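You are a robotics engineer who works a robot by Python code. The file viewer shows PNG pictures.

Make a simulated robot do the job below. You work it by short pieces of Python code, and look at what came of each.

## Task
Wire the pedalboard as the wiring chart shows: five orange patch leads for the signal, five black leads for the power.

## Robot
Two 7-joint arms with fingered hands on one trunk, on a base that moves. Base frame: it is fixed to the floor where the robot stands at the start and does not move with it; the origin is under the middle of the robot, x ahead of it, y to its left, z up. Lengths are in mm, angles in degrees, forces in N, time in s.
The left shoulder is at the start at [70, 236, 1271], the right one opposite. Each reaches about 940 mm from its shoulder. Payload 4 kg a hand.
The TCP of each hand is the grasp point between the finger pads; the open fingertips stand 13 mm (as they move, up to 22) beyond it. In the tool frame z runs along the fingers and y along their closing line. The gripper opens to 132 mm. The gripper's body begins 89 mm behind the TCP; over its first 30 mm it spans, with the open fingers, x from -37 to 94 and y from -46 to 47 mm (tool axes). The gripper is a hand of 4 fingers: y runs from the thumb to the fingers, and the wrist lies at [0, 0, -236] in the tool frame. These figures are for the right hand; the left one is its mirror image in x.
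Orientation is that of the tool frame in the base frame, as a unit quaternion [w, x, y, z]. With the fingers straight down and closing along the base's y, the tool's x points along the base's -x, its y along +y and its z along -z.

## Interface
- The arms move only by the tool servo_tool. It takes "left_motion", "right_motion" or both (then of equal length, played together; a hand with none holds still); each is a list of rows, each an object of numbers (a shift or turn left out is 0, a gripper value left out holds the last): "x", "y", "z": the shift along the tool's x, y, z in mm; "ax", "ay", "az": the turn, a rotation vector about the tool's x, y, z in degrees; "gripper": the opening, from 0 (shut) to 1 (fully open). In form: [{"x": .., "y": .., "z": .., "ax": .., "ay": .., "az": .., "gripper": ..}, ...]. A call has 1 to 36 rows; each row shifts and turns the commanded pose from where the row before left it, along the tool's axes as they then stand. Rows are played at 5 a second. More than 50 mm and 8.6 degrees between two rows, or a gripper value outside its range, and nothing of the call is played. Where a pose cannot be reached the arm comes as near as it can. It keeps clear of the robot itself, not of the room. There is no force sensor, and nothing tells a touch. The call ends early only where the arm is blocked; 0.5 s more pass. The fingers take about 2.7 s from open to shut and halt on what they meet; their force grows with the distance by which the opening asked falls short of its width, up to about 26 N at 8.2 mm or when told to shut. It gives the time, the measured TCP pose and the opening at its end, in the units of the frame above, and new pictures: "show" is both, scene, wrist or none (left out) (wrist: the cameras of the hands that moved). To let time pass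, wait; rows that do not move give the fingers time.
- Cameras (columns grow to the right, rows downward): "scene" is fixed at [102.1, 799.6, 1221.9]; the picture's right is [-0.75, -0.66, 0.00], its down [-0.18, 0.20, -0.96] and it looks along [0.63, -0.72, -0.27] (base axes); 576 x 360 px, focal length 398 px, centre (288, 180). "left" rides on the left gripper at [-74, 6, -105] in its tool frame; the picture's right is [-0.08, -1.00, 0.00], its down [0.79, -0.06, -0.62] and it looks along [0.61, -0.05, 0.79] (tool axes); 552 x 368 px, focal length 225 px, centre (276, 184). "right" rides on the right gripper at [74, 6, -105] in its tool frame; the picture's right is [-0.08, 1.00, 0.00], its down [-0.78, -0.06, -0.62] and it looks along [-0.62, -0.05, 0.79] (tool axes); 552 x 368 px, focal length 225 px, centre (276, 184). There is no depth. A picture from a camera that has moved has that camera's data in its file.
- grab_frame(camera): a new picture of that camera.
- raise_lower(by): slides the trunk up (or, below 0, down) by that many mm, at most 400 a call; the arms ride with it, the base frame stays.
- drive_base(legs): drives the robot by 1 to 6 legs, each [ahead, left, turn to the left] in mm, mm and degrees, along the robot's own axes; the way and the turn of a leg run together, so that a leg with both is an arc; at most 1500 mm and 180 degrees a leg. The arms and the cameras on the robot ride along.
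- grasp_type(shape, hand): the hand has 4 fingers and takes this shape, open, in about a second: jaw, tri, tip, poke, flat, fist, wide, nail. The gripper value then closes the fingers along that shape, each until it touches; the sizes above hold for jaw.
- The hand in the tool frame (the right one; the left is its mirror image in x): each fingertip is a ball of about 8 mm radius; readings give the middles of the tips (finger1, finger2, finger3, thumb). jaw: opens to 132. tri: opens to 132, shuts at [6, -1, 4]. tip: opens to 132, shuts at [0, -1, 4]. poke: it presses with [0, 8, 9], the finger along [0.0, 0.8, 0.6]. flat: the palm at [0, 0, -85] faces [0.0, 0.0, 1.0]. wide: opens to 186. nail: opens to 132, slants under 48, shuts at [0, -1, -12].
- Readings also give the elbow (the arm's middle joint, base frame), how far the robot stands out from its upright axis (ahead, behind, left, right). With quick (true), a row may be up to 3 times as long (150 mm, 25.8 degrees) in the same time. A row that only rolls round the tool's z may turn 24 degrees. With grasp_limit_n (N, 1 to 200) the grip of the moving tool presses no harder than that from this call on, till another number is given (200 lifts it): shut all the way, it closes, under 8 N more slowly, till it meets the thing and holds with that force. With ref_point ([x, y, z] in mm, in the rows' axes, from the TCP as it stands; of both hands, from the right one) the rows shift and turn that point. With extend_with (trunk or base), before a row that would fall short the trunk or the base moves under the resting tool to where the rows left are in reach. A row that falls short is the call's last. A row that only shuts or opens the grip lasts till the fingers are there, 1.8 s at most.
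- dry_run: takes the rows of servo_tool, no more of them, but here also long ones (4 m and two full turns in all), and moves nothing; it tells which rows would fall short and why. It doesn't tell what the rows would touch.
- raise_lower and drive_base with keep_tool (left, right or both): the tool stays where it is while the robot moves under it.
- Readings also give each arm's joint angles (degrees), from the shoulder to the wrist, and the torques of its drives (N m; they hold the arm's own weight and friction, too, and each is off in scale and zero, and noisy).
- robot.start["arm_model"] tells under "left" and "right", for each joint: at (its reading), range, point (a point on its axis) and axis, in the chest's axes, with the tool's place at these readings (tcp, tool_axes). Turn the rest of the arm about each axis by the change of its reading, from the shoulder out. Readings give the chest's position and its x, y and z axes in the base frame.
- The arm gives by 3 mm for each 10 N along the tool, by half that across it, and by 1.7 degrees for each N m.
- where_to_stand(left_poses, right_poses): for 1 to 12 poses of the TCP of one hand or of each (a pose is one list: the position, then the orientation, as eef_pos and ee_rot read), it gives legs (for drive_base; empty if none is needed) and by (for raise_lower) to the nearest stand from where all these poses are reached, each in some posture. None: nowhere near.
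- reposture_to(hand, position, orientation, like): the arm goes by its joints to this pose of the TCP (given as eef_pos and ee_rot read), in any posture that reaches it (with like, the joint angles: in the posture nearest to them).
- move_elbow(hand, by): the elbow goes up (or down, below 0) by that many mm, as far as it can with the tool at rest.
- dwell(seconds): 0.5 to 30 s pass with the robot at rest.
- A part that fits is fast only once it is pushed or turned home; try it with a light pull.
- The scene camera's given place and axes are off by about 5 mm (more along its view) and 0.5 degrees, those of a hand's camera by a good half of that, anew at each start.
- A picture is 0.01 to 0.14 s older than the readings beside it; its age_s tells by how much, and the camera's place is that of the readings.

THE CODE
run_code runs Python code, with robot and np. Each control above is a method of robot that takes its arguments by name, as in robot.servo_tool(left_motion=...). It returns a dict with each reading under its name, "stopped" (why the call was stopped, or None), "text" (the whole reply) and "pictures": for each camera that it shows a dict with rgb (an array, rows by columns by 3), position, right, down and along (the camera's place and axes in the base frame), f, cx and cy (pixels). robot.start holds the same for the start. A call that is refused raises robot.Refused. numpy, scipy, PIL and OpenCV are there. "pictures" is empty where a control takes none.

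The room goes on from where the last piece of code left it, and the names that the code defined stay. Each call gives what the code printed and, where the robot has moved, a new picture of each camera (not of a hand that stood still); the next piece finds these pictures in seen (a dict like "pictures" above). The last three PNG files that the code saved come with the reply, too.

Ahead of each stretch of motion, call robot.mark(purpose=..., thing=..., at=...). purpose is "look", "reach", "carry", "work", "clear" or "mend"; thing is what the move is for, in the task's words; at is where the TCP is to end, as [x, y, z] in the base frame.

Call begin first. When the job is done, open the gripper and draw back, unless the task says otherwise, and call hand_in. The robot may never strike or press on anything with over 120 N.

Request:
begin()

```text
The code runs in /workdir/runs/start0.
clock: 0.0
left_eef_pos: [411.3, 332.7, 1112.1]
left_ee_rot: [-0.002, -0.001, 1.0, 0.0]
left_gripper_width: 131.8
left_shape: jaw
left_fingertips: [[-22.8, 74.3, 4.7], [0.2, 73.8, 5.2], [22.9, 73.9, 5.0], [-0.4, -76.2, 3.9]]
left_joint angles: [-14.8, 133.9, 22.2, 126.7, -62.8, 33.5, -120.3]
left_joint torques: [11.31, 8.57, 5.36, -4.44, -0.09, -0.11, -0.12]
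left_elbow: [162.3, 477.6, 1503.1]
right_eef_pos: [439.0, -436.9, 1200.3]
right_ee_rot: [-0.001, 0.0, 1.0, 0.0]
right_gripper_width: 132.0
right_shape: jaw
right_fingertips: [[22.2, 73.2, 4.7], [-0.1, 74.3, 5.4], [-23.0, 73.5, 4.4], [0.6, -75.0, 3.5]]
right_joint angles: [-7.8, 137.9, 11.8, 105.9, -73.6, 45.0, 31.5]
right_joint torques: [10.81, 12.12, 6.05, -5.28, -0.08, 0.11, 0.0]
right_elbow: [135.5, -461.9, 1525.1]
trunk travel left (down, up): [-750.0, 190.0]
robot x, y, heading: [1.1, -1.6, 0.0]
stands out: [512.0, 288.0, 561.0, 545.0]
chest position: [3.3, 0.7, 1270.0]
chest axes: [[1.0, 0.0, -0.0024], [0.0, 1.0, 0.0001], [0.0024, -0.0001, 1.0]]
at 0 s; pictures: scene, right, left
```

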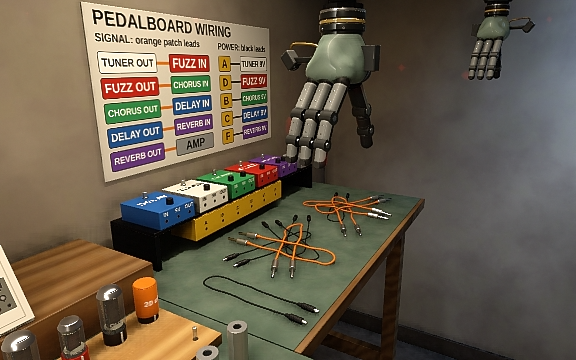

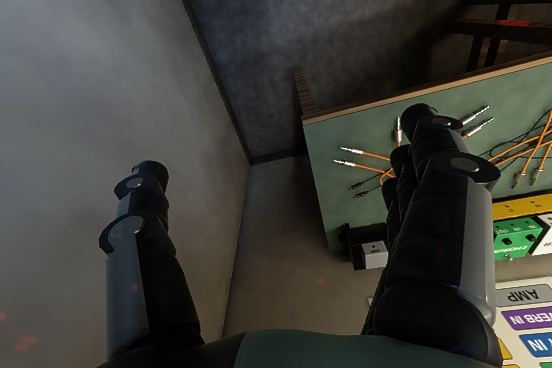

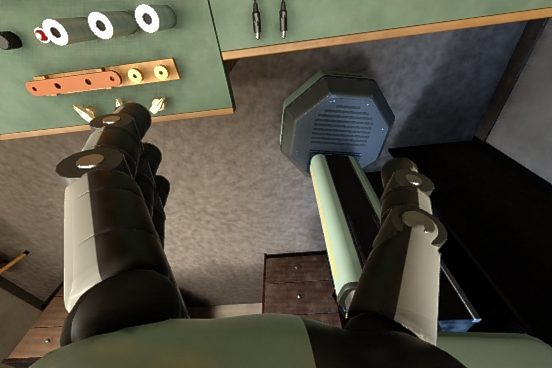

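```python
from PIL import Image
import numpy as np, json
print(robot.start.keys())
for k,v in robot.start['pictures'].items():
    print(k, {a:(b if a!='rgb' else b.shape) for a,b in v.items()})
print(json.dumps(robot.start['arm_model'],default=str))
def crop(p,box,s,name):
    im=Image.fromarray(p['rgb']).crop(box)
    im=im.resize((int(im.width*s),int(im.height*s)),Image.LANCZOS)
    im.save(name)
S=robot.start['pictures']
crop(S['scene'],(70,0,290,190),5,'a.png')
crop(S['scene'],(100,140,430,350),4,'b.png')
crop(S['right'],(290,60,552,340),4,'c.png')
```

```text
dict_keys(['stopped', 'text', 'clock', 'left_eef_pos', 'left_ee_rot', 'left_gripper_width', 'left_shape', 'left_fingertips', 'left_joint angles', 'left_joint torques', 'left_elbow', 'right_eef_pos', 'right_ee_rot', 'right_gripper_width', 'right_shape', 'right_fingertips', 'right_joint angles', 'right_joint torques', 'right_elbow', 'trunk travel left (down, up)', 'robot x, y, heading', 'stands out', 'chest position', 'chest axes', 'pictures', 'arm_model'])
scene {'position': array([ 102.1,  799.6, 1221.9]), 'right': array([-0.7521, -0.6591,  0.    ]), 'down': array([-0.1773,  0.2023, -0.9631]), 'along': array([ 0.6348, -0.7243, -0.269 ]), 'f': 398.5, 'cx': 288.0, 'cy': 180.0, 'age_s': 0.028, 'rgb': (360, 576, 3)}
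right {'position': array([ 364.1, -429.9, 1305.5]), 'right': array([ 7.630e-02,  9.971e-01, -2.000e-04]), 'down': array([ 0.7851, -0.0599,  0.6164]), 'along': array([ 0.6146, -0.0472, -0.7874]), 'f': 224.6, 'cx': 276.0, 'cy': 184.0, 'age_s': 0.042, 'rgb': (368, 552, 3)}
left {'position': array([ 487.4,  338.6, 1217.8]), 'right': array([ 7.910e-02, -9.968e-01, -6.000e-04]), 'down': array([-0.7854, -0.0627,  0.6159]), 'along': array([-0.614 , -0.0482, -0.7879]), 'f': 224.6, 'cx': 276.0, 'cy': 184.0, 'age_s': 0.037, 'rgb': (368, 552, 3)}
{"left": {"at": [-14.84, 133.93, 22.18, 126.72, -62.8, 33.48, -120.25], "range": [[-66.0, 170.0], [-23.0, 147.0], [-147.0, 147.0], [2.0, 144.0], [-84.0, 84.0], [-115.0, 115.0], [-172.0, 172.0]], "point": [[66.9, 162.4, 0.4], [66.9, 235.7, 0.4], [85.3, 310.8, 70.3], [158.4, 477.7, 234.4], [368.0, 311.4, 145.6], [405.7, 333.2, 80.3], [405.9, 333.3, 25.3]], "axis": [[0.0, -1.0, 0.0001], [0.9673, 0.0, -0.2538], [-0.1761, -0.7203, -0.671], [0.1959, 0.6424, -0.7409], [-0.718, -0.4207, -0.5546], [-0.5045, 0.8634, -0.0019], [-0.0039, -0.0001, 1.0]], "slides": [false, false, false, false, false, false, false], "tcp": [406.6, 333.3, -156.0], "tool_axes": [[-1.0, -0.0008, -0.0039], [-0.0008, 1.0, 0.0001], [0.0039, 0.0001, -1.0]]}, "right": {"at": [-7.8, 137.93, 11.85, 105.91, -73.59, 45.05, 31.46], "range": [[-66.0, 170.0], [-23.0, 147.0], [-147.0, 147.0], [2.0, 144.0], [-84.0, 84.0], [-115.0, 115.0], [-172.0, 172.0]], "point": [[66.9, -162.1, 0.5], [66.9, -235.3, 0.5], [77.2, -305.1, 77.2], [132.3, -463.2, 256.3], [402.5, -389.6, 223.6], [431.7, -437.0, 168.2], [431.9, -437.0, 113.2]], "axis": [[0.0, -1.0, 0.0001], [-0.9911, 0.0, 0.1333], [0.099, -0.6699, 0.7358], [-0.116, 0.7267, 0.6771], [0.3661, -0.6025, 0.7092], [0.8529, 0.522, 0.0031], [0.0038,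 -0.0002, -1.0]], "slides": [false, false, false, false, false, false, false], "tcp": [432.6, -437.1, -68.1], "tool_axes": [[-1.0, 0.0, -0.0038], [0.0, 1.0, -0.0002], [0.0038, -0.0002, -1.0]]}}
at 0 s; pictures: a.png, b.png, c.png
```

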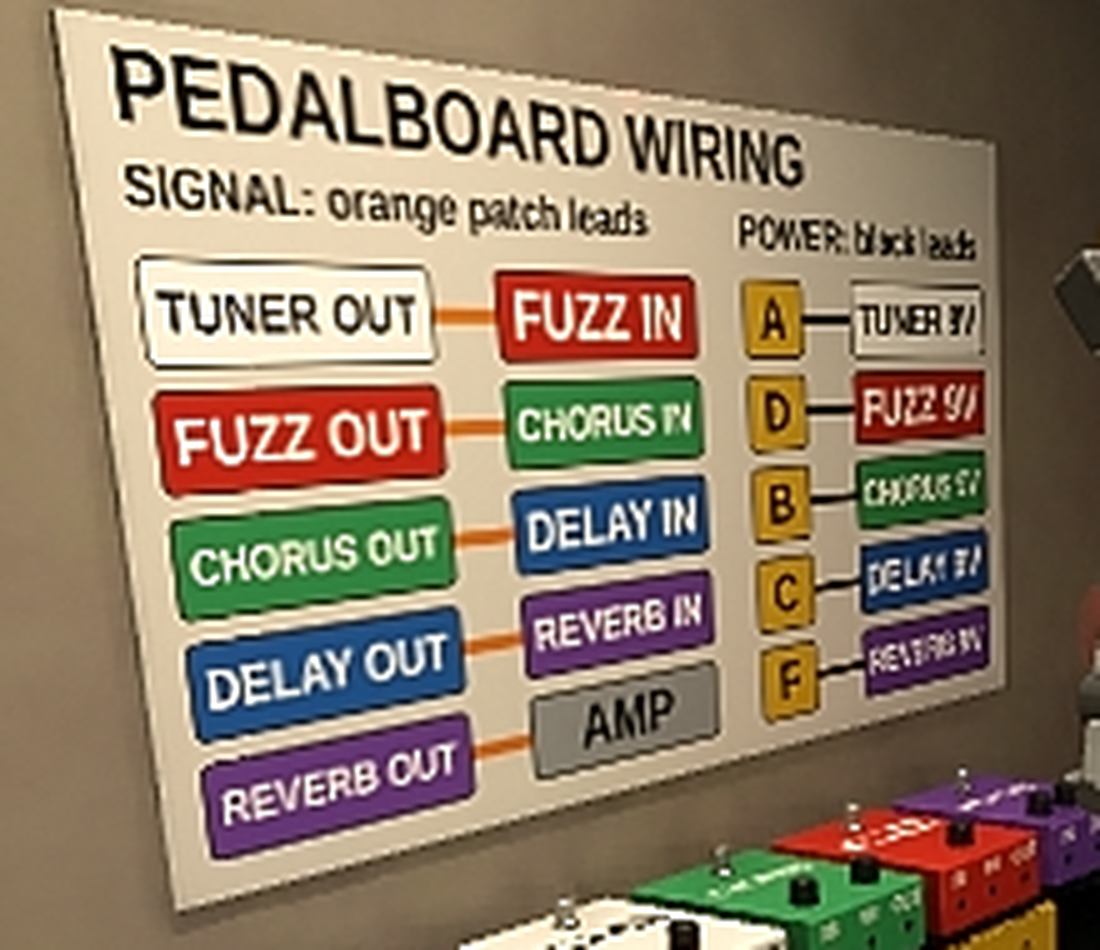

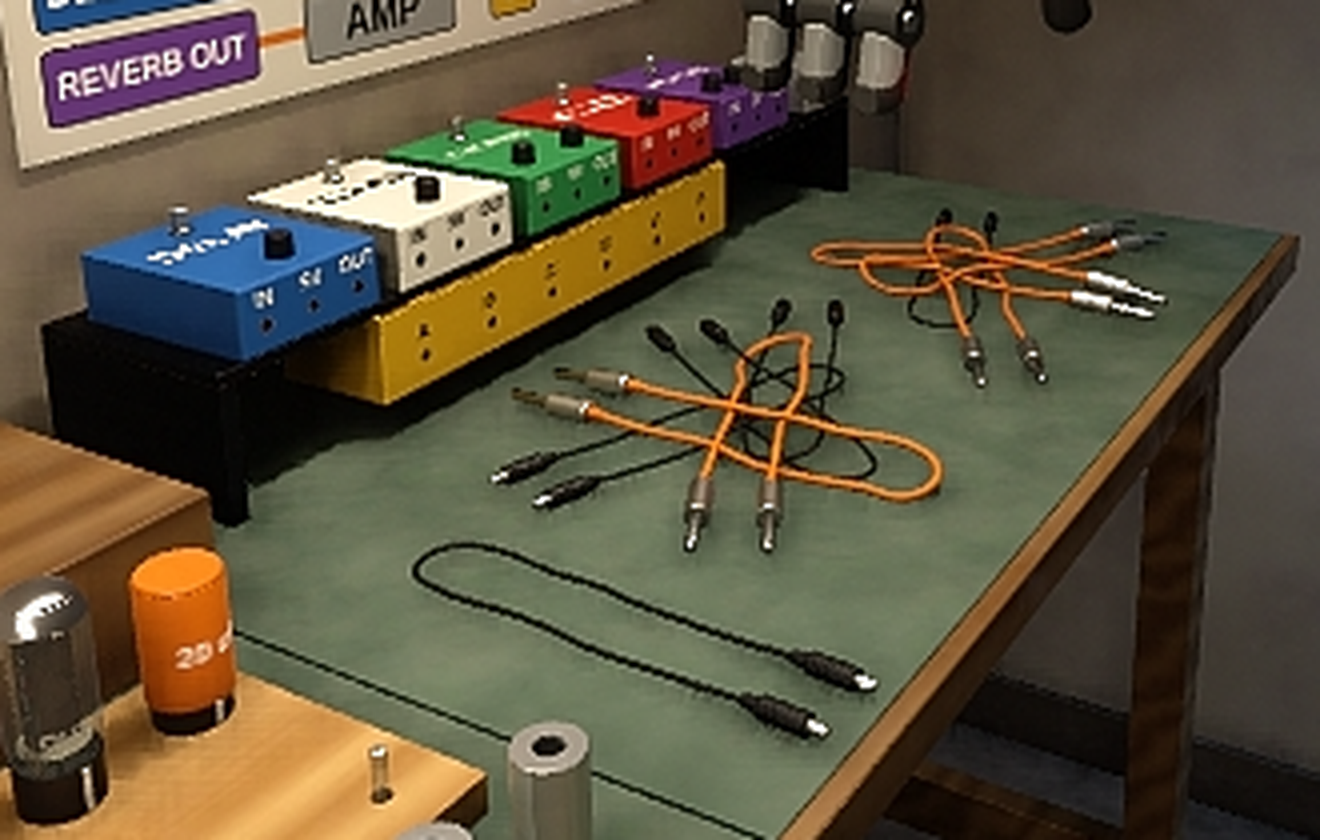

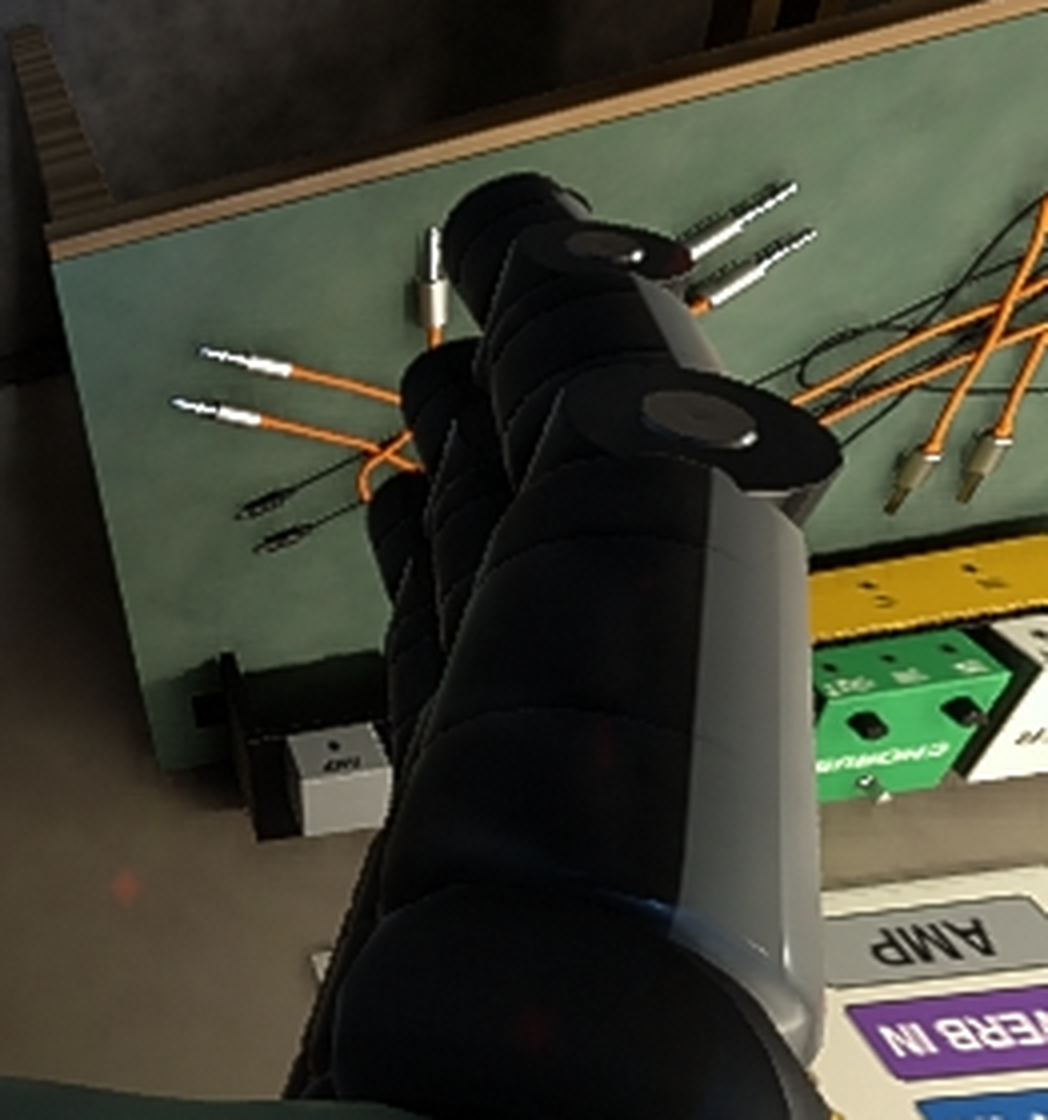

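```python
import cv2
from scipy.spatial.transform import Rotation as Rot
np.set_printoptions(precision=2,suppress=True,linewidth=160)
def ray(p,u,v):
    d=p['along']+p['right']*(u-p['cx'])/p['f']+p['down']*(v-p['cy'])/p['f']
    return np.array(p['position'],float),d/np.linalg.norm(d)
def proj(p,X):
    X=np.asarray(X,float); d=X-p['position']
    z=d@p['along']
    return np.stack([p['cx']+p['f']*(d@p['right'])/z,p['cy']+p['f']*(d@p['down'])/z],-1)
def tri(obs):
    A=np.zeros((3,3));b=np.zeros(3);rs=[]
    for p,u,v in obs:
        o,d=ray(p,u,v);M=np.eye(3)-np.outer(d,d);A+=M;b+=M@o;rs.append((o,M))
    X=np.linalg.solve(A,b)
    return X,[round(float(np.linalg.norm(M@(X-o))),1) for o,M in rs]
def onz(p,u,v,z):
    o,d=ray(p,u,v);return o+d*(z-o[2])/d[2]
def avg(cam,n=8):
    fs=[robot.grab_frame(camera=cam)['pictures'][cam] for i in range(n)]
    p=dict(fs[-1]);p['rgb']=np.mean([f['rgb'].astype(float) for f in fs],0).round().astype(np.uint8)
    return p
sc=lambda x,y:(S['scene'],100+x/4,140+y/4)
rc=lambda x,y:(S['right'],290+x/4,60+y/4)
print('corner',tri([sc(1297,236),rc(50,243)]))
print('tip',tri([sc(1150,313),rc(433,228)]))
print('tip',tri([sc(981,385),rc(815,233)]))
print('tip',tri([sc(1044,382),rc(796,186)]))
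print('tip',tri([sc(555,372),rc(890,511)]))
print('tip',tri([sc(513,392),rc(963,500)]))
print('chorus in',tri([sc(546,207),rc(948,649)]))
print('chorus 9',tri([sc(577,193),rc(889,658)]))
print('chorus out',tri([sc(607,182),rc(829,667)]))
print('brick',tri([sc(552,291),rc(969,568)]))
print('brick',tri([sc(606,264),rc(870,586)]))
import time
t=time.time();S0=avg('scene',12);R0=avg('right',12);L0=avg('left',6);print(time.time()-t)
print(robot.grab_frame(camera='scene').keys())
crop(S0,(100,140,430,350),4,'b.png')
crop(S0,(110,145,320,255),6,'a.png')
```

```text
corner (array([ 566.71, -385.92,  824.39]), [1.0, 1.0])
tip (array([ 579.15, -170.59,  817.44]), [2.9, 2.9])
tip (array([589.84,  31.57, 828.55]), [0.3, 0.3])
tip (array([561.23,   6.22, 830.53]), [0.4, 0.4])
tip (array([801.01, 187.73, 826.93]), [0.8, 0.8])
tip (array([792.79, 228.61, 829.31]), [0.9, 0.9])
chorus in (array([832.14, 163.35, 922.72]), [0.4, 0.4])
chorus 9 (array([838.04, 131.2 , 923.16]), [0.8, 0.8])
chorus out (array([844.4 ,  98.56, 922.42]), [0.4, 0.4])
brick (array([800.11, 189.85, 883.03]), [1.1, 1.1])
brick (array([810.55, 134.5 , 883.78]), [1.4, 1.4])
13.135310649871826
dict_keys(['stopped', 'text', 'taken', 'pictures'])
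at 0 s; pictures: b.png, a.png
```

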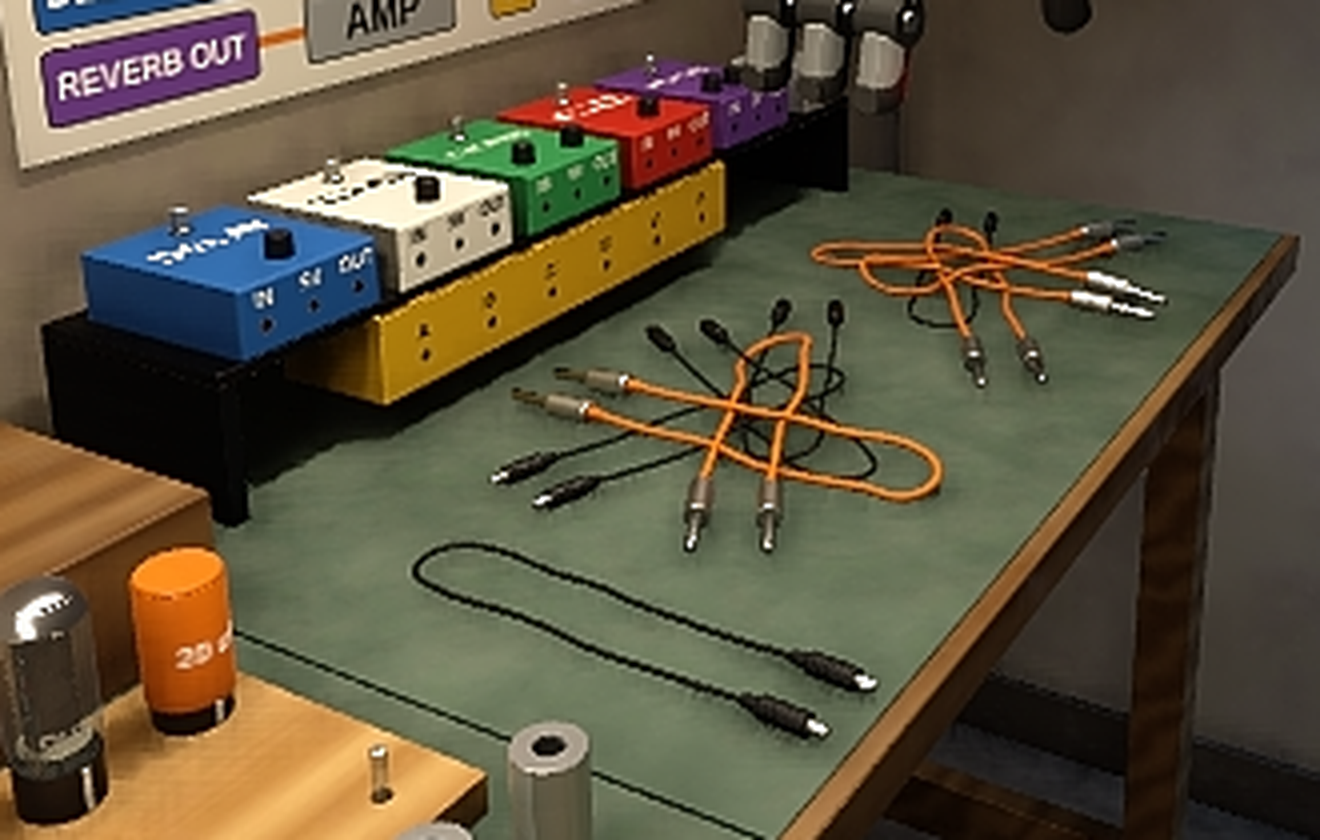

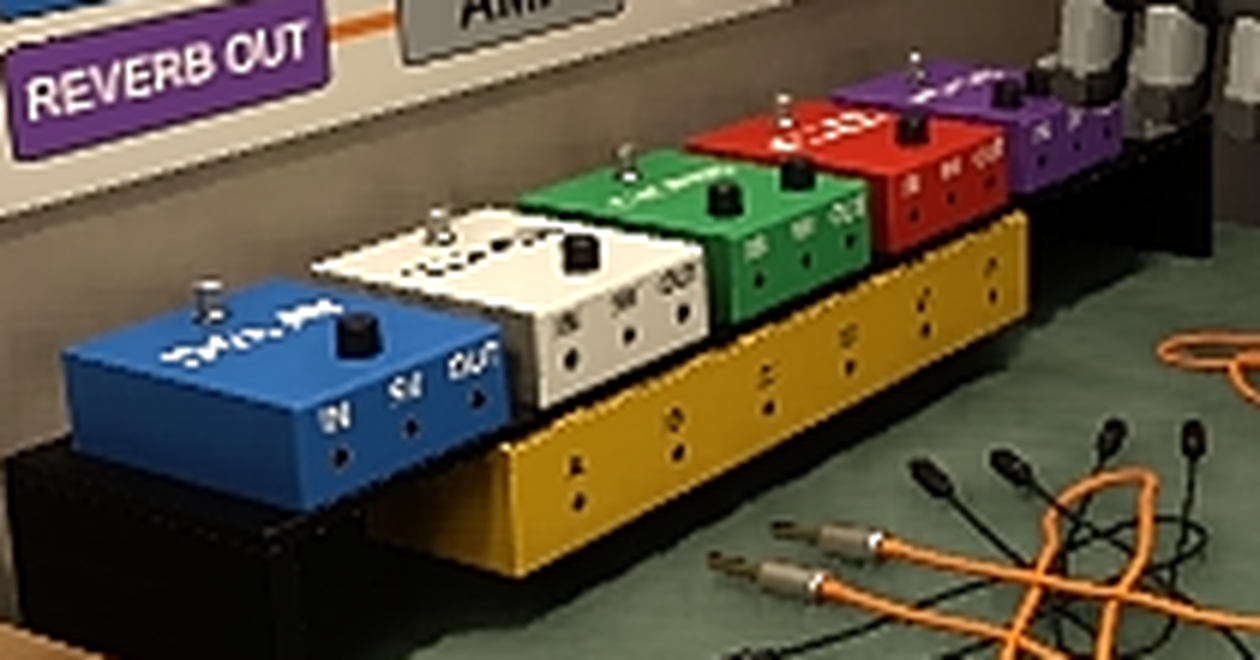

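```python
from PIL import ImageDraw
def ortho(p,z,xr,yr,s,name=None,grid=50):
    # up = +x, left = +y
    H=int((xr[1]-xr[0])*s);W=int((yr[1]-yr[0])*s)
    xs=xr[1]-(np.arange(H)+.5)/s; ys=yr[1]-(np.arange(W)+.5)/s
    X,Y=np.meshgrid(xs,ys,indexing='ij')
    P=np.stack([X,Y,np.full_like(X,z)],-1)
    uv=proj(p,P).astype(np.float32)-0.5
    bad=((P-p['position'])@p['along'])<1
    im=cv2.remap(p['rgb'],uv[...,0],uv[...,1],cv2.INTER_CUBIC);im[bad]=0
    im=Image.fromarray(im)
    if grid:
        d=ImageDraw.Draw(im)
        for x in range(int(np.ceil(xr[0]/grid))*grid,int(xr[1]),grid):
            r=(xr[1]-x)*s;d.line([(0,r),(10,r)],fill=(255,255,0));d.text((12,r-5),str(x),fill=(255,255,0))
            for y in range(int(np.ceil(yr[0]/grid))*grid,int(yr[1]),grid):
                c=(yr[1]-y)*s;d.line([(c-2,r),(c+2,r)],fill=(255,255,0));d.line([(c,r-2),(c,r+2)],fill=(255,255,0))
        for y in range(int(np.ceil(yr[0]/grid))*grid,int(yr[1]),grid):
            c=(yr[1]-y)*s;d.line([(c,0),(c,10)],fill=(255,255,0));d.text((c-8,12),str(y),fill=(255,255,0))
    if name: im.save(name)
    return im
ortho(S0,826,(350,1050),(-450,650),1.3,'a.png')
ortho(R0,826,(350,1050),(-450,650),1.3,'b.png')
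crop(S0,(210,200,350,290),9,'c.png')
```

```text
at 0 s; pictures: a.png, b.png, c.png
```

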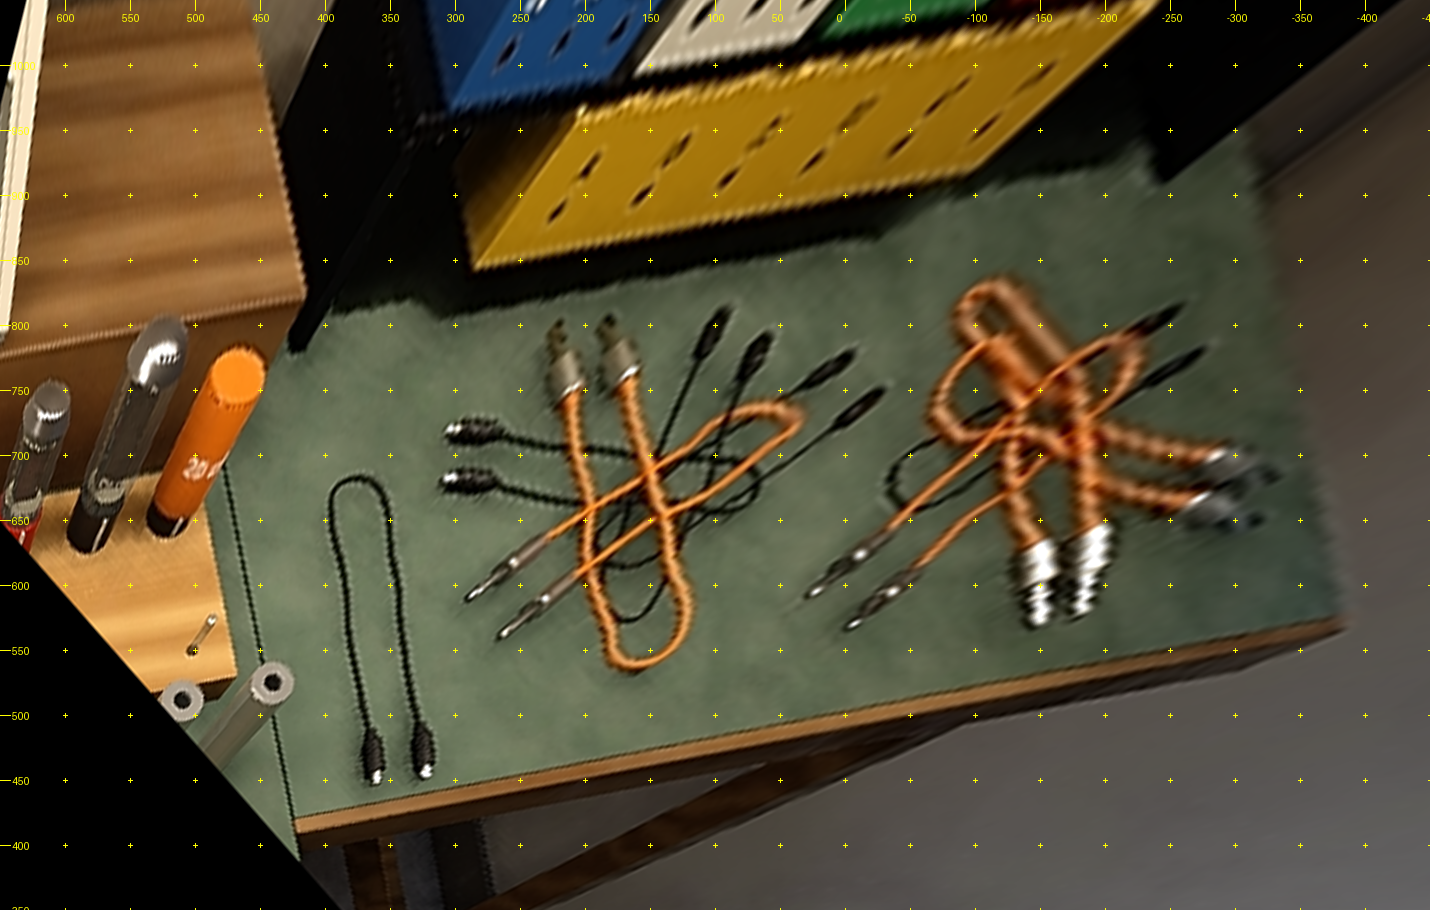

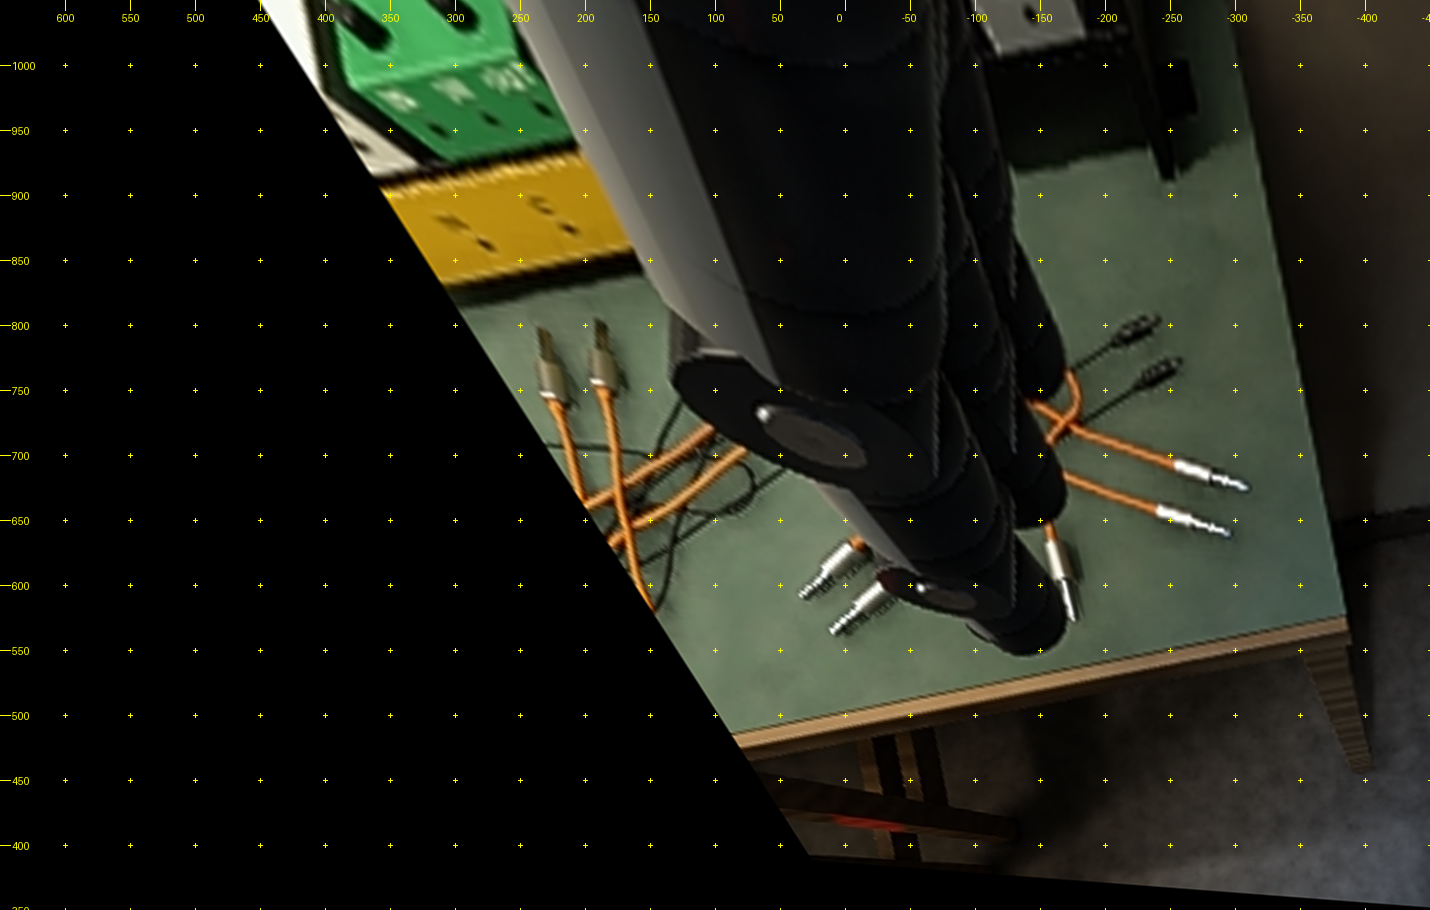

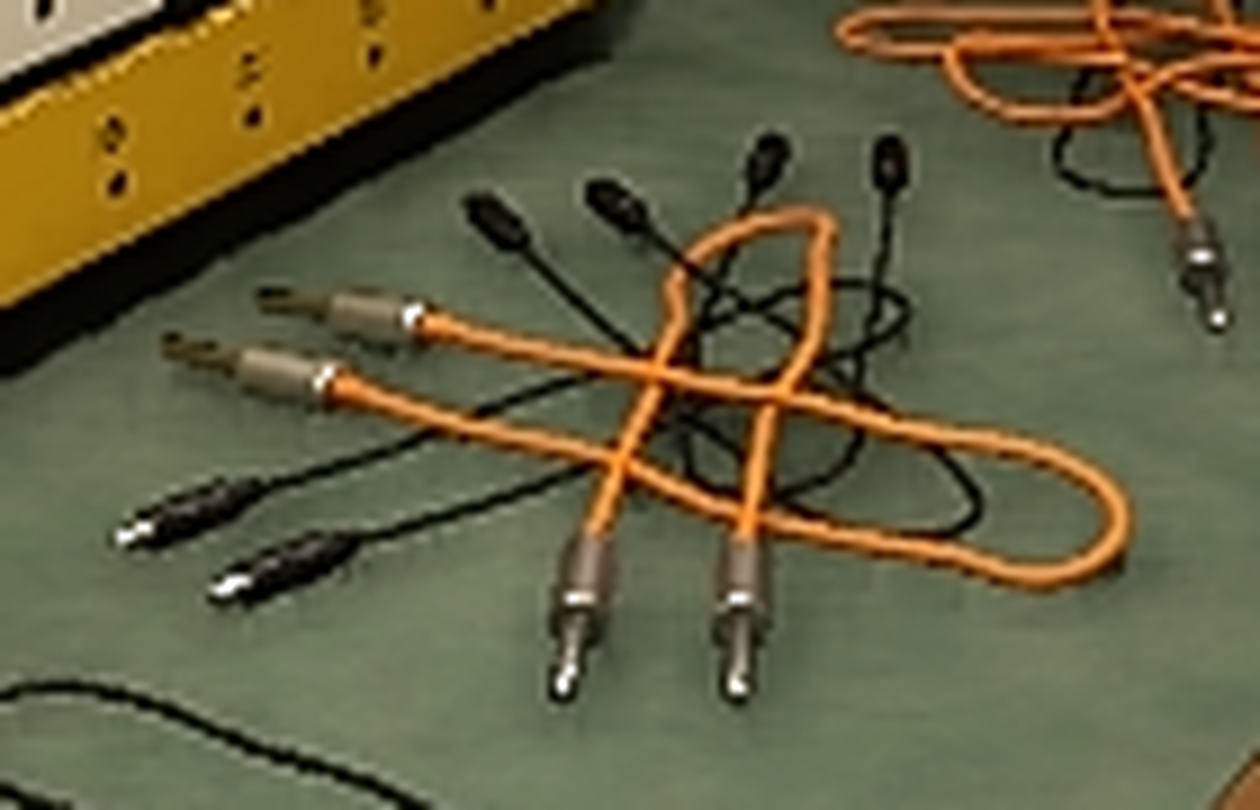

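```python
print('brick',tri([sc(606,264),rc(969,568)]))
print('brick',tri([sc(657,240),rc(870,586)]))
robot.mark(purpose='reach',thing='plug of a lead',at=[439,-437,1200])
r=robot.grasp_type(shape='tip',hand='right')
print(r['text'])
```

```text
brick (array([780.76, 163.4 , 899.49]), [2.7, 2.7])
brick (array([790.14, 109.86, 900.16]), [3.5, 3.5])
clock: 0.9
left_eef_pos: [411.1, 332.6, 1112.5]
left_ee_rot: [-0.002, -0.002, 1.0, 0.0]
left_gripper_width: 131.8
left_shape: jaw
left_fingertips: [[-22.8, 74.3, 4.7], [0.2, 73.8, 5.2], [22.9, 73.9, 5.0], [-0.4, -76.2, 3.9]]
left_joint angles: [-14.8, 134.0, 22.2, 126.7, -62.8, 33.6, -120.3]
left_joint torques: [11.36, 9.19, 5.53, -4.28, -0.08, -0.05, -0.08]
left_elbow: [162.3, 477.6, 1503.1]
right_eef_pos: [438.9, -437.0, 1200.5]
right_ee_rot: [-0.001, 0.0, 1.0, 0.0]
right_gripper_width: 132.1
right_shape: tip
right_fingertips: [[23.1, 99.5, -10.5], [-0.1, 74.3, 5.4], [-22.9, 100.3, -10.3], [-0.6, -75.9, 4.0]]
right_joint angles: [-7.8, 138.0, 11.8, 105.8, -73.6, 45.1, 31.4]
right_joint torques: [10.72, 12.64, 6.2, -4.84, -0.06, 0.11, 0.05]
right_elbow: [136.1, -463.0, 1524.4]
trunk travel left (down, up): [-750.0, 190.0]
robot x, y, heading: [1.1, -1.6, 0.0]
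stands out: [512.0, 288.0, 561.0, 544.0]
chest position: [3.3, 0.7, 1270.0]
chest axes: [[1.0, 0.0, -0.0024], [0.0, 1.0, 0.0002], [0.0024, -0.0002, 1.0]]
at 1 s; pictures: scene
```

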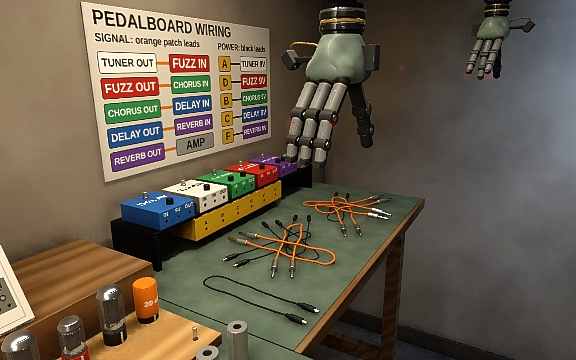

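```python
AM=robot.start['arm_model']
def rodr(a,t):
    K=np.array([[0,-a[2],a[1]],[a[2],0,-a[0]],[-a[1],a[0],0]])
    return np.eye(3)+np.sin(t)*K+(1-np.cos(t))*K@K
class Arm:
    def __init__(s,m):
        s.at=np.array(m['at']);s.rng=np.array(m['range']);s.P=np.array(m['point']);s.A=np.array(m['axis']);s.A/=np.linalg.norm(s.A,axis=1)[:,None]
        s.tcp=np.array(m['tcp']);s.R=Rot.from_matrix(np.array(m['tool_axes']).T).as_matrix()
    def fk(s,q):
        R=np.eye(3);t=np.zeros(3);ax=[];pt=[]
        for i in range(7):
            ax.append(R@s.A[i]);pt.append(R@s.P[i]+t)
            Ri=rodr(s.A[i],np.radians(q[i]-s.at[i]));ti=s.P[i]-Ri@s.P[i]
            t=R@ti+t;R=R@Ri
        return R@s.tcp+t,R@s.R,np.array(ax),np.array(pt)
    def ik(s,p,Rd,q0,it=60,m=4):
        q=np.array(q0,float);mid=s.rng.mean(1);half=(s.rng[:,1]-s.rng[:,0])/2
        for k in range(it):
            x,R,ax,pt=s.fk(q)
            e=np.r_[(p-x)/300,Rot.from_matrix(Rd@R.T).as_rotvec()]
            J=np.vstack([np.cross(ax,x-pt).T/300,ax.T])
            n=(q-mid)/half
            w=1/(1+30*np.abs(n)**12)
            Jw=J*w; Ji=(w[:,None])*(Jw.T@np.linalg.inv(Jw@Jw.T+1e-4*np.eye(6)))
            dq=Ji@e+(np.eye(7)-Ji@J)@(-0.15*n**5)*(k<it-10)
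            mx=np.abs(dq).max()
            if mx>0.4:dq*=0.4/mx
            q=np.clip(q+np.degrees(dq),s.rng[:,0]+m,s.rng[:,1]-m)
            if mx<2e-3 and k>5:break
        x,R,ax,pt=s.fk(q)
        err=np.linalg.norm(p-x)+300*np.linalg.norm(Rot.from_matrix(Rd@R.T).as_rotvec())
        return q,err,np.min(np.minimum(q-s.rng[:,0],s.rng[:,1]-q)),pt[3]
ARM={h:Arm(AM[h]) for h in ('left','right')}
def Rz(d):return Rot.from_euler('z',d,degrees=True).as_matrix()
def Ry(d):return Rot.from_euler('y',d,degrees=True).as_matrix()
def Rx(d):return Rot.from_euler('x',d,degrees=True).as_matrix()
R0h={'right':np.diag([-1.,1,-1]),'left':np.diag([1.,-1,-1])}
def ori(h,yaw,tilt,roll=0):
    # plug points along heading yaw; wrist leans back over the cord by tilt; roll about the plug axis
    return Rz(yaw)@Rx(roll)@Ry(-tilt)@R0h[h]
print(ori('right',0,30))
BA=11.0
def b2w(u,v,z):return Rz(BA)@np.array([u,v,z],float)
def w2b(X):return np.asarray(X,float)@Rz(BA)
plugs={'K0':(472,345,186),'O1':(768,195,11),'O2':(605,232,127),'K1':(700,286,85),'K2':(780,88,-26),'K3':(750,0,-56),'O3':(605,-12,131),'O4':(616,-155,190),'O5':(670,-262,-105),'K4':(780,-232,-60)}
T={k:(w2b([x,y,830]),a-BA) for k,(x,y,a) in plugs.items()}
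for k,v in dict(dly=225,tun=80,fuz=-141,amp=-350).items():T[k]=(np.array([835,v,920.]),0)
T['bA']=(np.array([810,120,870.]),0);T['bF']=(np.array([810,-155,870.]),0)
print({k:(v[0].round().tolist(),v[1]) for k,v in T.items()})
def best(h,p,R):
    a=ARM[h];b=None
    for q0 in ([10,120,0,100,-50,45,30],[10,120,0,100,-50,45,150],[10,120,0,100,-50,45,-120],[30,60,-10,90,0,60,0]):
        q,e,m,el=a.ik(p,R,q0,40)
        if e<3 and (b is None or m>b[1]):b=(q,m,el)
    return b
for (bu,bv,cz) in [(170,100,1270),(170,100,1400),(170,-80,1350)]:
  for h in (['right'] if bv>0 else ['right','left']):
    print(bu,bv,cz,h)
    for k,(p,a) in T.items():
        b=best(h,p-np.array([bu,bv,cz]),ori(h,a,30))
        print('  ',k,None if b is None else (b[0].round().tolist(),round(b[1])))
# base size
for uv in [(280,140),(300,175),(375,170),(395,120),(372,76),(318,70),(283,100)]:
    print(onz(L0,*uv,150))
```

```text
[[-0.87  0.    0.5 ]
 [ 0.    1.    0.  ]
 [-0.5   0.   -0.87]]
{'K0': ([529.0, 249.0, 830.0], 175.0), 'O1': ([791.0, 45.0, 830.0], 0.0), 'O2': ([638.0, 112.0, 830.0], 116.0), 'K1': ([742.0, 147.0, 830.0], 74.0), 'K2': ([782.0, -62.0, 830.0], -37.0), 'K3': ([736.0, -143.0, 830.0], -67.0), 'O3': ([592.0, -127.0, 830.0], 120.0), 'O4': ([575.0, -270.0, 830.0], 179.0), 'O5': ([608.0, -385.0, 830.0], -116.0), 'K4': ([721.0, -377.0, 830.0], -71.0), 'dly': ([835.0, 225.0, 920.0], 0), 'tun': ([835.0, 80.0, 920.0], 0), 'fuz': ([835.0, -141.0, 920.0], 0), 'amp': ([835.0, -350.0, 920.0], 0), 'bA': ([810.0, 120.0, 870.0], 0), 'bF': ([810.0, -155.0, 870.0], 0)}
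170 100 1270 right
   K0 ([83.0, -17.0, -114.0, 60.0, -71.0, 34.0, -96.0], 6)
   O1 ([31.0, 11.0, -35.0, 89.0, -55.0, -79.0, 0.0], 29)
   O2 ([75.0, 25.0, -98.0, 88.0, -58.0, 12.0, -54.0], 26)
   K1 ([65.0, 22.0, -82.0, 81.0, -56.0, -11.0, -26.0], 28)
   K2 ([26.0, 15.0, -35.0, 93.0, -17.0, -96.0, -5.0], 19)
   K3 ([26.0, 21.0, -40.0, 96.0, 8.0, -109.0, 1.0], 6)
   O3 ([79.0, 56.0, -104.0, 99.0, -62.0, 20.0, -78.0], 22)
   O4 None
   O5 None
   K4 None
   dly ([59.0, -12.0, -50.0, 55.0, -66.0, -74.0, 24.0], 11)
   tun ([92.0, 11.0, -107.0, 82.0, -64.0, -24.0, 69.0], 20)
   fuz ([84.0, 45.0, -95.0, 95.0, -60.0, -27.0, 44.0], 24)
   amp ([63.0, 63.0, -64.0, 83.0, -59.0, -19.0, 9.0], 25)
   bA ([38.0, 0.0, -37.0, 81.0, -56.0, -84.0, 2.0], 23)
   bF ([66.0, 49.0, -78.0, 97.0, -60.0, -36.0, 34.0], 24)
170 100 1400 right
   K0 None
   O1 ([29.0, 14.0, -53.0, 75.0, -17.0, -62.0, -22.0], 37)
   O2 ([60.0, 18.0, -95.0, 67.0, -55.0, 8.0, -71.0], 29)
   K1 ([49.0, 14.0, -73.0, 61.0, -49.0, -15.0, -50.0], 35)
   K2 ([24.0, 13.0, -48.0, 75.0, 14.0, -77.0, -22.0], 36)
   K3 ([25.0, 12.0, -50.0, 69.0, 57.0, -87.0, -37.0], 27)
   O3 ([61.0, 47.0, -99.0, 79.0, -56.0, 16.0, -90.0], 28)
   O4 None
   O5 None
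   K4 ([15.0, 33.0, -18.0, 76.0, -25.0, -77.0, 18.0], 38)
   dly ([50.0, -10.0, -62.0, 48.0, -31.0, -64.0, 0.0], 13)
   tun ([42.0, 10.0, -52.0, 72.0, -43.0, -66.0, 1.0], 33)
   fuz ([37.0, 35.0, -43.0, 83.0, -51.0, -50.0, -0.0], 33)
   amp ([34.0, 49.0, -34.0, 70.0, -50.0, -30.0, -16.0], 34)
   bA ([37.0, 6.0, -57.0, 68.0, -23.0, -66.0, -12.0], 29)
   bF ([29.0, 36.0, -42.0, 83.0, -41.0, -49.0, -9.0], 43)
170 -80 1350 right
   K0 None
   O1 ([44.0, -7.0, -66.0, 56.0, -26.0, -66.0, -0.0], 16)
   O2 ([65.0, -7.0, -97.0, 50.0, -56.0, 10.0, -61.0], 16)
   K1 ([61.0, -12.0, -88.0, 39.0, -45.0, -8.0, -34.0], 11)
   K2 ([37.0, -4.0, -60.0, 61.0, 6.0, -86.0, -3.0], 19)
   K3 ([38.0, -6.0, -70.0, 55.0, 65.0, -101.0, -30.0], 14)
   O3 ([65.0, 32.0, -97.0, 89.0, -56.0, 7.0, -67.0], 28)
   O4 None
   O5 None
   K4 ([19.0, 24.0, -37.0, 89.0, 9.0, -98.0, 3.0], 17)
   dly None
   tun ([52.0, -15.0, -56.0, 48.0, -32.0, -70.0, -2.0], 8)
   fuz ([45.0, 14.0, -46.0, 78.0, -63.0, -67.0, 15.0], 21)
   amp ([48.0, 43.0, -54.0, 87.0, -59.0, -42.0, 15.0], 25)
   bA None
   bF ([39.0, 18.0, -50.0, 82.0, -50.0, -65.0, 7.0], 34)
170 -80 1350 left
   K0 None
   O1 ([31.0, 25.0, -48.0, 86.0, -39.0, -62.0, -4.0], 45)
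   O2 None
   K1 ([26.0, 16.0, -43.0, 80.0, 3.0, -101.0, 14.0], 14)
   K2 ([41.0, 21.0, -59.0, 79.0, -46.0, -41.0, -23.0], 38)
   K3 ([48.0, 16.0, -68.0, 73.0, -52.0, -25.0, -38.0], 32)
   O3 None
   O4 None
   O5 None
   K4 None
   dly ([46.0, 46.0, -51.0, 86.0, -58.0, -40.0, 11.0], 26)
   tun ([53.0, 31.0, -61.0, 85.0, -63.0, -50.0, 26.0], 21)
   fuz ([50.0, -1.0, -54.0, 65.0, -52.0, -70.0, 13.0], 22)
   amp None
   bA ([35.0, 33.0, -44.0, 88.0, -53.0, -56.0, 5.0], 31)
   bF ([43.0, -1.0, -58.0, 66.0, -35.0, -71.0, -0.0], 22)
[-51.72 275.52 150.  ]
[-266.93  138.61  150.  ]
[-197.52 -286.23  150.  ]
[ 101.5  -280.18  150.  ]
[287.96 -98.75 150.  ]
[292.82 141.87 150.  ]
[154.14 280.07 150.  ]
at 1 s; pictures: none, as the robot has not moved
```

```python
from scipy.optimize import least_squares
rs=np.random.RandomState(0)
def ik2(h,p,Rd,q0,reg=0.03):
    a=ARM[h];mid=a.rng.mean(1);half=(a.rng[:,1]-a.rng[:,0])/2
    def f(q):
        x,R,ax,pt=a.fk(q)
        return np.r_[(x-p)/100,3*Rot.from_matrix(R@Rd.T).as_rotvec(),reg*((q-mid)/half)**3]
    def J(q):
        x,R,ax,pt=a.fk(q)
        return np.vstack([np.cross(ax,x-pt).T/100*np.pi/180,3*ax.T*np.pi/180,np.diag(reg*3*((q-mid)/half)**2/half)])
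    s=least_squares(f,np.clip(q0,a.rng[:,0]+1,a.rng[:,1]-1),J,bounds=(a.rng[:,0],a.rng[:,1]),max_nfev=40)
    q=s.x;e=np.linalg.norm(s.fun[:6])*100
    return q,e,np.min(np.minimum(q-a.rng[:,0],a.rng[:,1]-q)),a.fk(q)[3][3]
def best(h,p,R):
    b=None
    for q0 in ([35,35,-45,80,-50,-50,0],[35,60,-45,80,0,50,150],[35,60,-45,80,0,50,-150],[35,60,-45,80,0,-60,150],[35,60,-45,80,0,-60,-150],[60,45,-95,80,-55,15,-90]):
        q,e,m,el=ik2(h,p,R,np.array(q0,float))
        if e<2 and (b is None or m>b[1]):b=(q,m,el)
    return b
t=time.time()
for (bu,bv,cz) in [(170,150,1400),(230,150,1400)]:
    h='right'
    print(bu,bv,cz,h)
    for k,(p,a) in T.items():
        b=best(h,p-np.array([bu,bv,cz]),ori(h,a,30))
        print('  ',k,None if b is None else (b[0].round().tolist(),round(b[1]),b[2].round()))
print(time.time()-t)
```

```text
170 150 1400 right
   K0 ([69.0, -18.0, -125.0, 46.0, -64.0, 32.0, -107.0], 5, array([ 362., -106., -134.]))
   O1 ([36.0, 24.0, -62.0, 77.0, -30.0, -55.0, -1.0], 47, array([ 273., -349., -257.]))
   O2 ([62.0, 24.0, -98.0, 71.0, -53.0, 11.0, -72.0], 31, array([ 355., -349., -159.]))
   K1 ([51.0, 21.0, -79.0, 66.0, -46.0, -9.0, -47.0], 38, array([ 333., -333., -202.]))
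   K2 ([35.0, 25.0, -56.0, 74.0, -39.0, -70.0, 32.0], 45, array([ 270., -357., -256.]))
   K3 ([25.0, 23.0, -36.0, 75.0, -41.0, -87.0, 45.0], 28, array([ 229., -352., -285.]))
   O3 ([62.0, 50.0, -102.0, 76.0, -56.0, 21.0, -95.0], 28, array([ 283., -482., -119.]))
   O4 ([76.0, 34.0, -136.0, 58.0, -65.0, 31.0, -154.0], 11, array([ 353., -412.,  -91.]))
   O5 ([7.0, 27.0, -2.0, 77.0, -2.0, -96.0, 24.0], 19, array([ 137., -393., -302.]))
   K4 ([21.0, 40.0, -24.0, 69.0, -40.0, -68.0, 34.0], 44, array([ 191., -449., -245.]))
   dly ([50.0, -2.0, -62.0, 58.0, -40.0, -63.0, 8.0], 21, array([ 342., -195., -210.]))
   tun ([37.0, 14.0, -45.0, 77.0, -42.0, -67.0, -5.0], 37, array([ 293., -301., -257.]))
   fuz ([20.0, 18.0, -4.0, 83.0, -44.0, -65.0, -42.0], 40, array([ 209., -342., -300.]))
   amp ([50.0, 57.0, -64.0, 65.0, -42.0, -13.0, -7.0], 42, array([ 238., -512., -125.]))
   bA ([47.0, 15.0, -70.0, 71.0, -41.0, -56.0, 16.0], 38, array([ 327., -295., -224.]))
   bF ([46.0, 47.0, -70.0, 82.0, -38.0, -34.0, 8.0], 46, array([ 260., -471., -170.]))
230 150 1400 right
   K0 ([67.0, -11.0, -118.0, 63.0, -64.0, 19.0, -99.0], 12, array([ 371., -143., -144.]))
   O1 ([30.0, 29.0, -63.0, 90.0, -27.0, -61.0, 0.0], 52, array([ 240., -377., -267.]))
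   O2 ([57.0, 31.0, -95.0, 85.0, -53.0, 2.0, -69.0], 31, array([ 330., -385., -172.]))
   K1 ([46.0, 28.0, -77.0, 81.0, -45.0, -17.0, -44.0], 39, array([ 302., -369., -219.]))
   K2 ([26.0, 29.0, -52.0, 88.0, -37.0, -77.0, 32.0], 38, array([ 223., -381., -275.]))
   K3 ([13.0, 27.0, -40.0, 91.0, 3.0, -91.0, 11.0], 24, array([ 162., -376., -304.]))
   O3 ([56.0, 58.0, -96.0, 89.0, -55.0, 13.0, -94.0], 29, array([ 239., -513., -121.]))
   O4 ([76.0, 45.0, -129.0, 73.0, -66.0, 19.0, -151.0], 18, array([ 316., -465.,  -83.]))
   O5 ([-4.0, 28.0, 1.0, 88.0, 4.0, -97.0, 20.0], 18, array([  76., -398., -308.]))
   K4 ([6.0, 42.0, -14.0, 82.0, -40.0, -71.0, 34.0], 44, array([ 128., -460., -259.]))
   dly ([42.0, 2.0, -60.0, 73.0, -43.0, -73.0, 11.0], 25, array([ 312., -219., -247.]))
   tun ([27.0, 16.0, -41.0, 91.0, -42.0, -74.0, -7.0], 39, array([ 244., -314., -290.]))
   fuz ([47.0, 53.0, -68.0, 96.0, -46.0, -40.0, 18.0], 38, array([ 245., -495., -150.]))
   amp ([40.0, 67.0, -59.0, 80.0, -40.0, -16.0, -2.0], 44, array([ 185., -543., -113.]))
   bA ([39.0, 19.0, -66.0, 85.0, -42.0, -65.0, 16.0], 42, array([ 291., -320., -253.]))
   bF ([35.0, 53.0, -62.0, 95.0, -37.0, -40.0, 7.0], 47, array([ 211., -497., -179.]))
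6.893403053283691
at 1 s; pictures: none, as the robot has not moved
```

```python
for uv in [(233,113),(0,139),(221,52),(552,12),(210,0)]:
    X=onz(L0,*uv,822);print(uv,X,w2b(X))
def gam(p,g=0.6):
    q=dict(p);q['rgb']=(255*(p['rgb']/255.)**g).astype(np.uint8);return q
crop(gam(L0),(150,0,450,220),4,'a.png')
crop(gam(R0),(260,0,552,180),4,'b.png')
crop(gam(S0),(276,180,576,360),4,'c.png')
```

```text
(233, 113) [333.97 404.05 822.  ] [404.93 332.9  822.  ]
(0, 139) [246.66 855.55 822.  ] [405.37 792.77 822.  ]
(221, 52) [428.26 418.72 822.  ] [500.29 329.31 822.  ]
(552, 12) [513.99 -46.15 822.  ] [ 495.74 -143.37  822.  ]
(210, 0) [489.29 429.28 822.  ] [562.21 328.03 822.  ]
at 1 s; pictures: a.png, b.png, c.png
```

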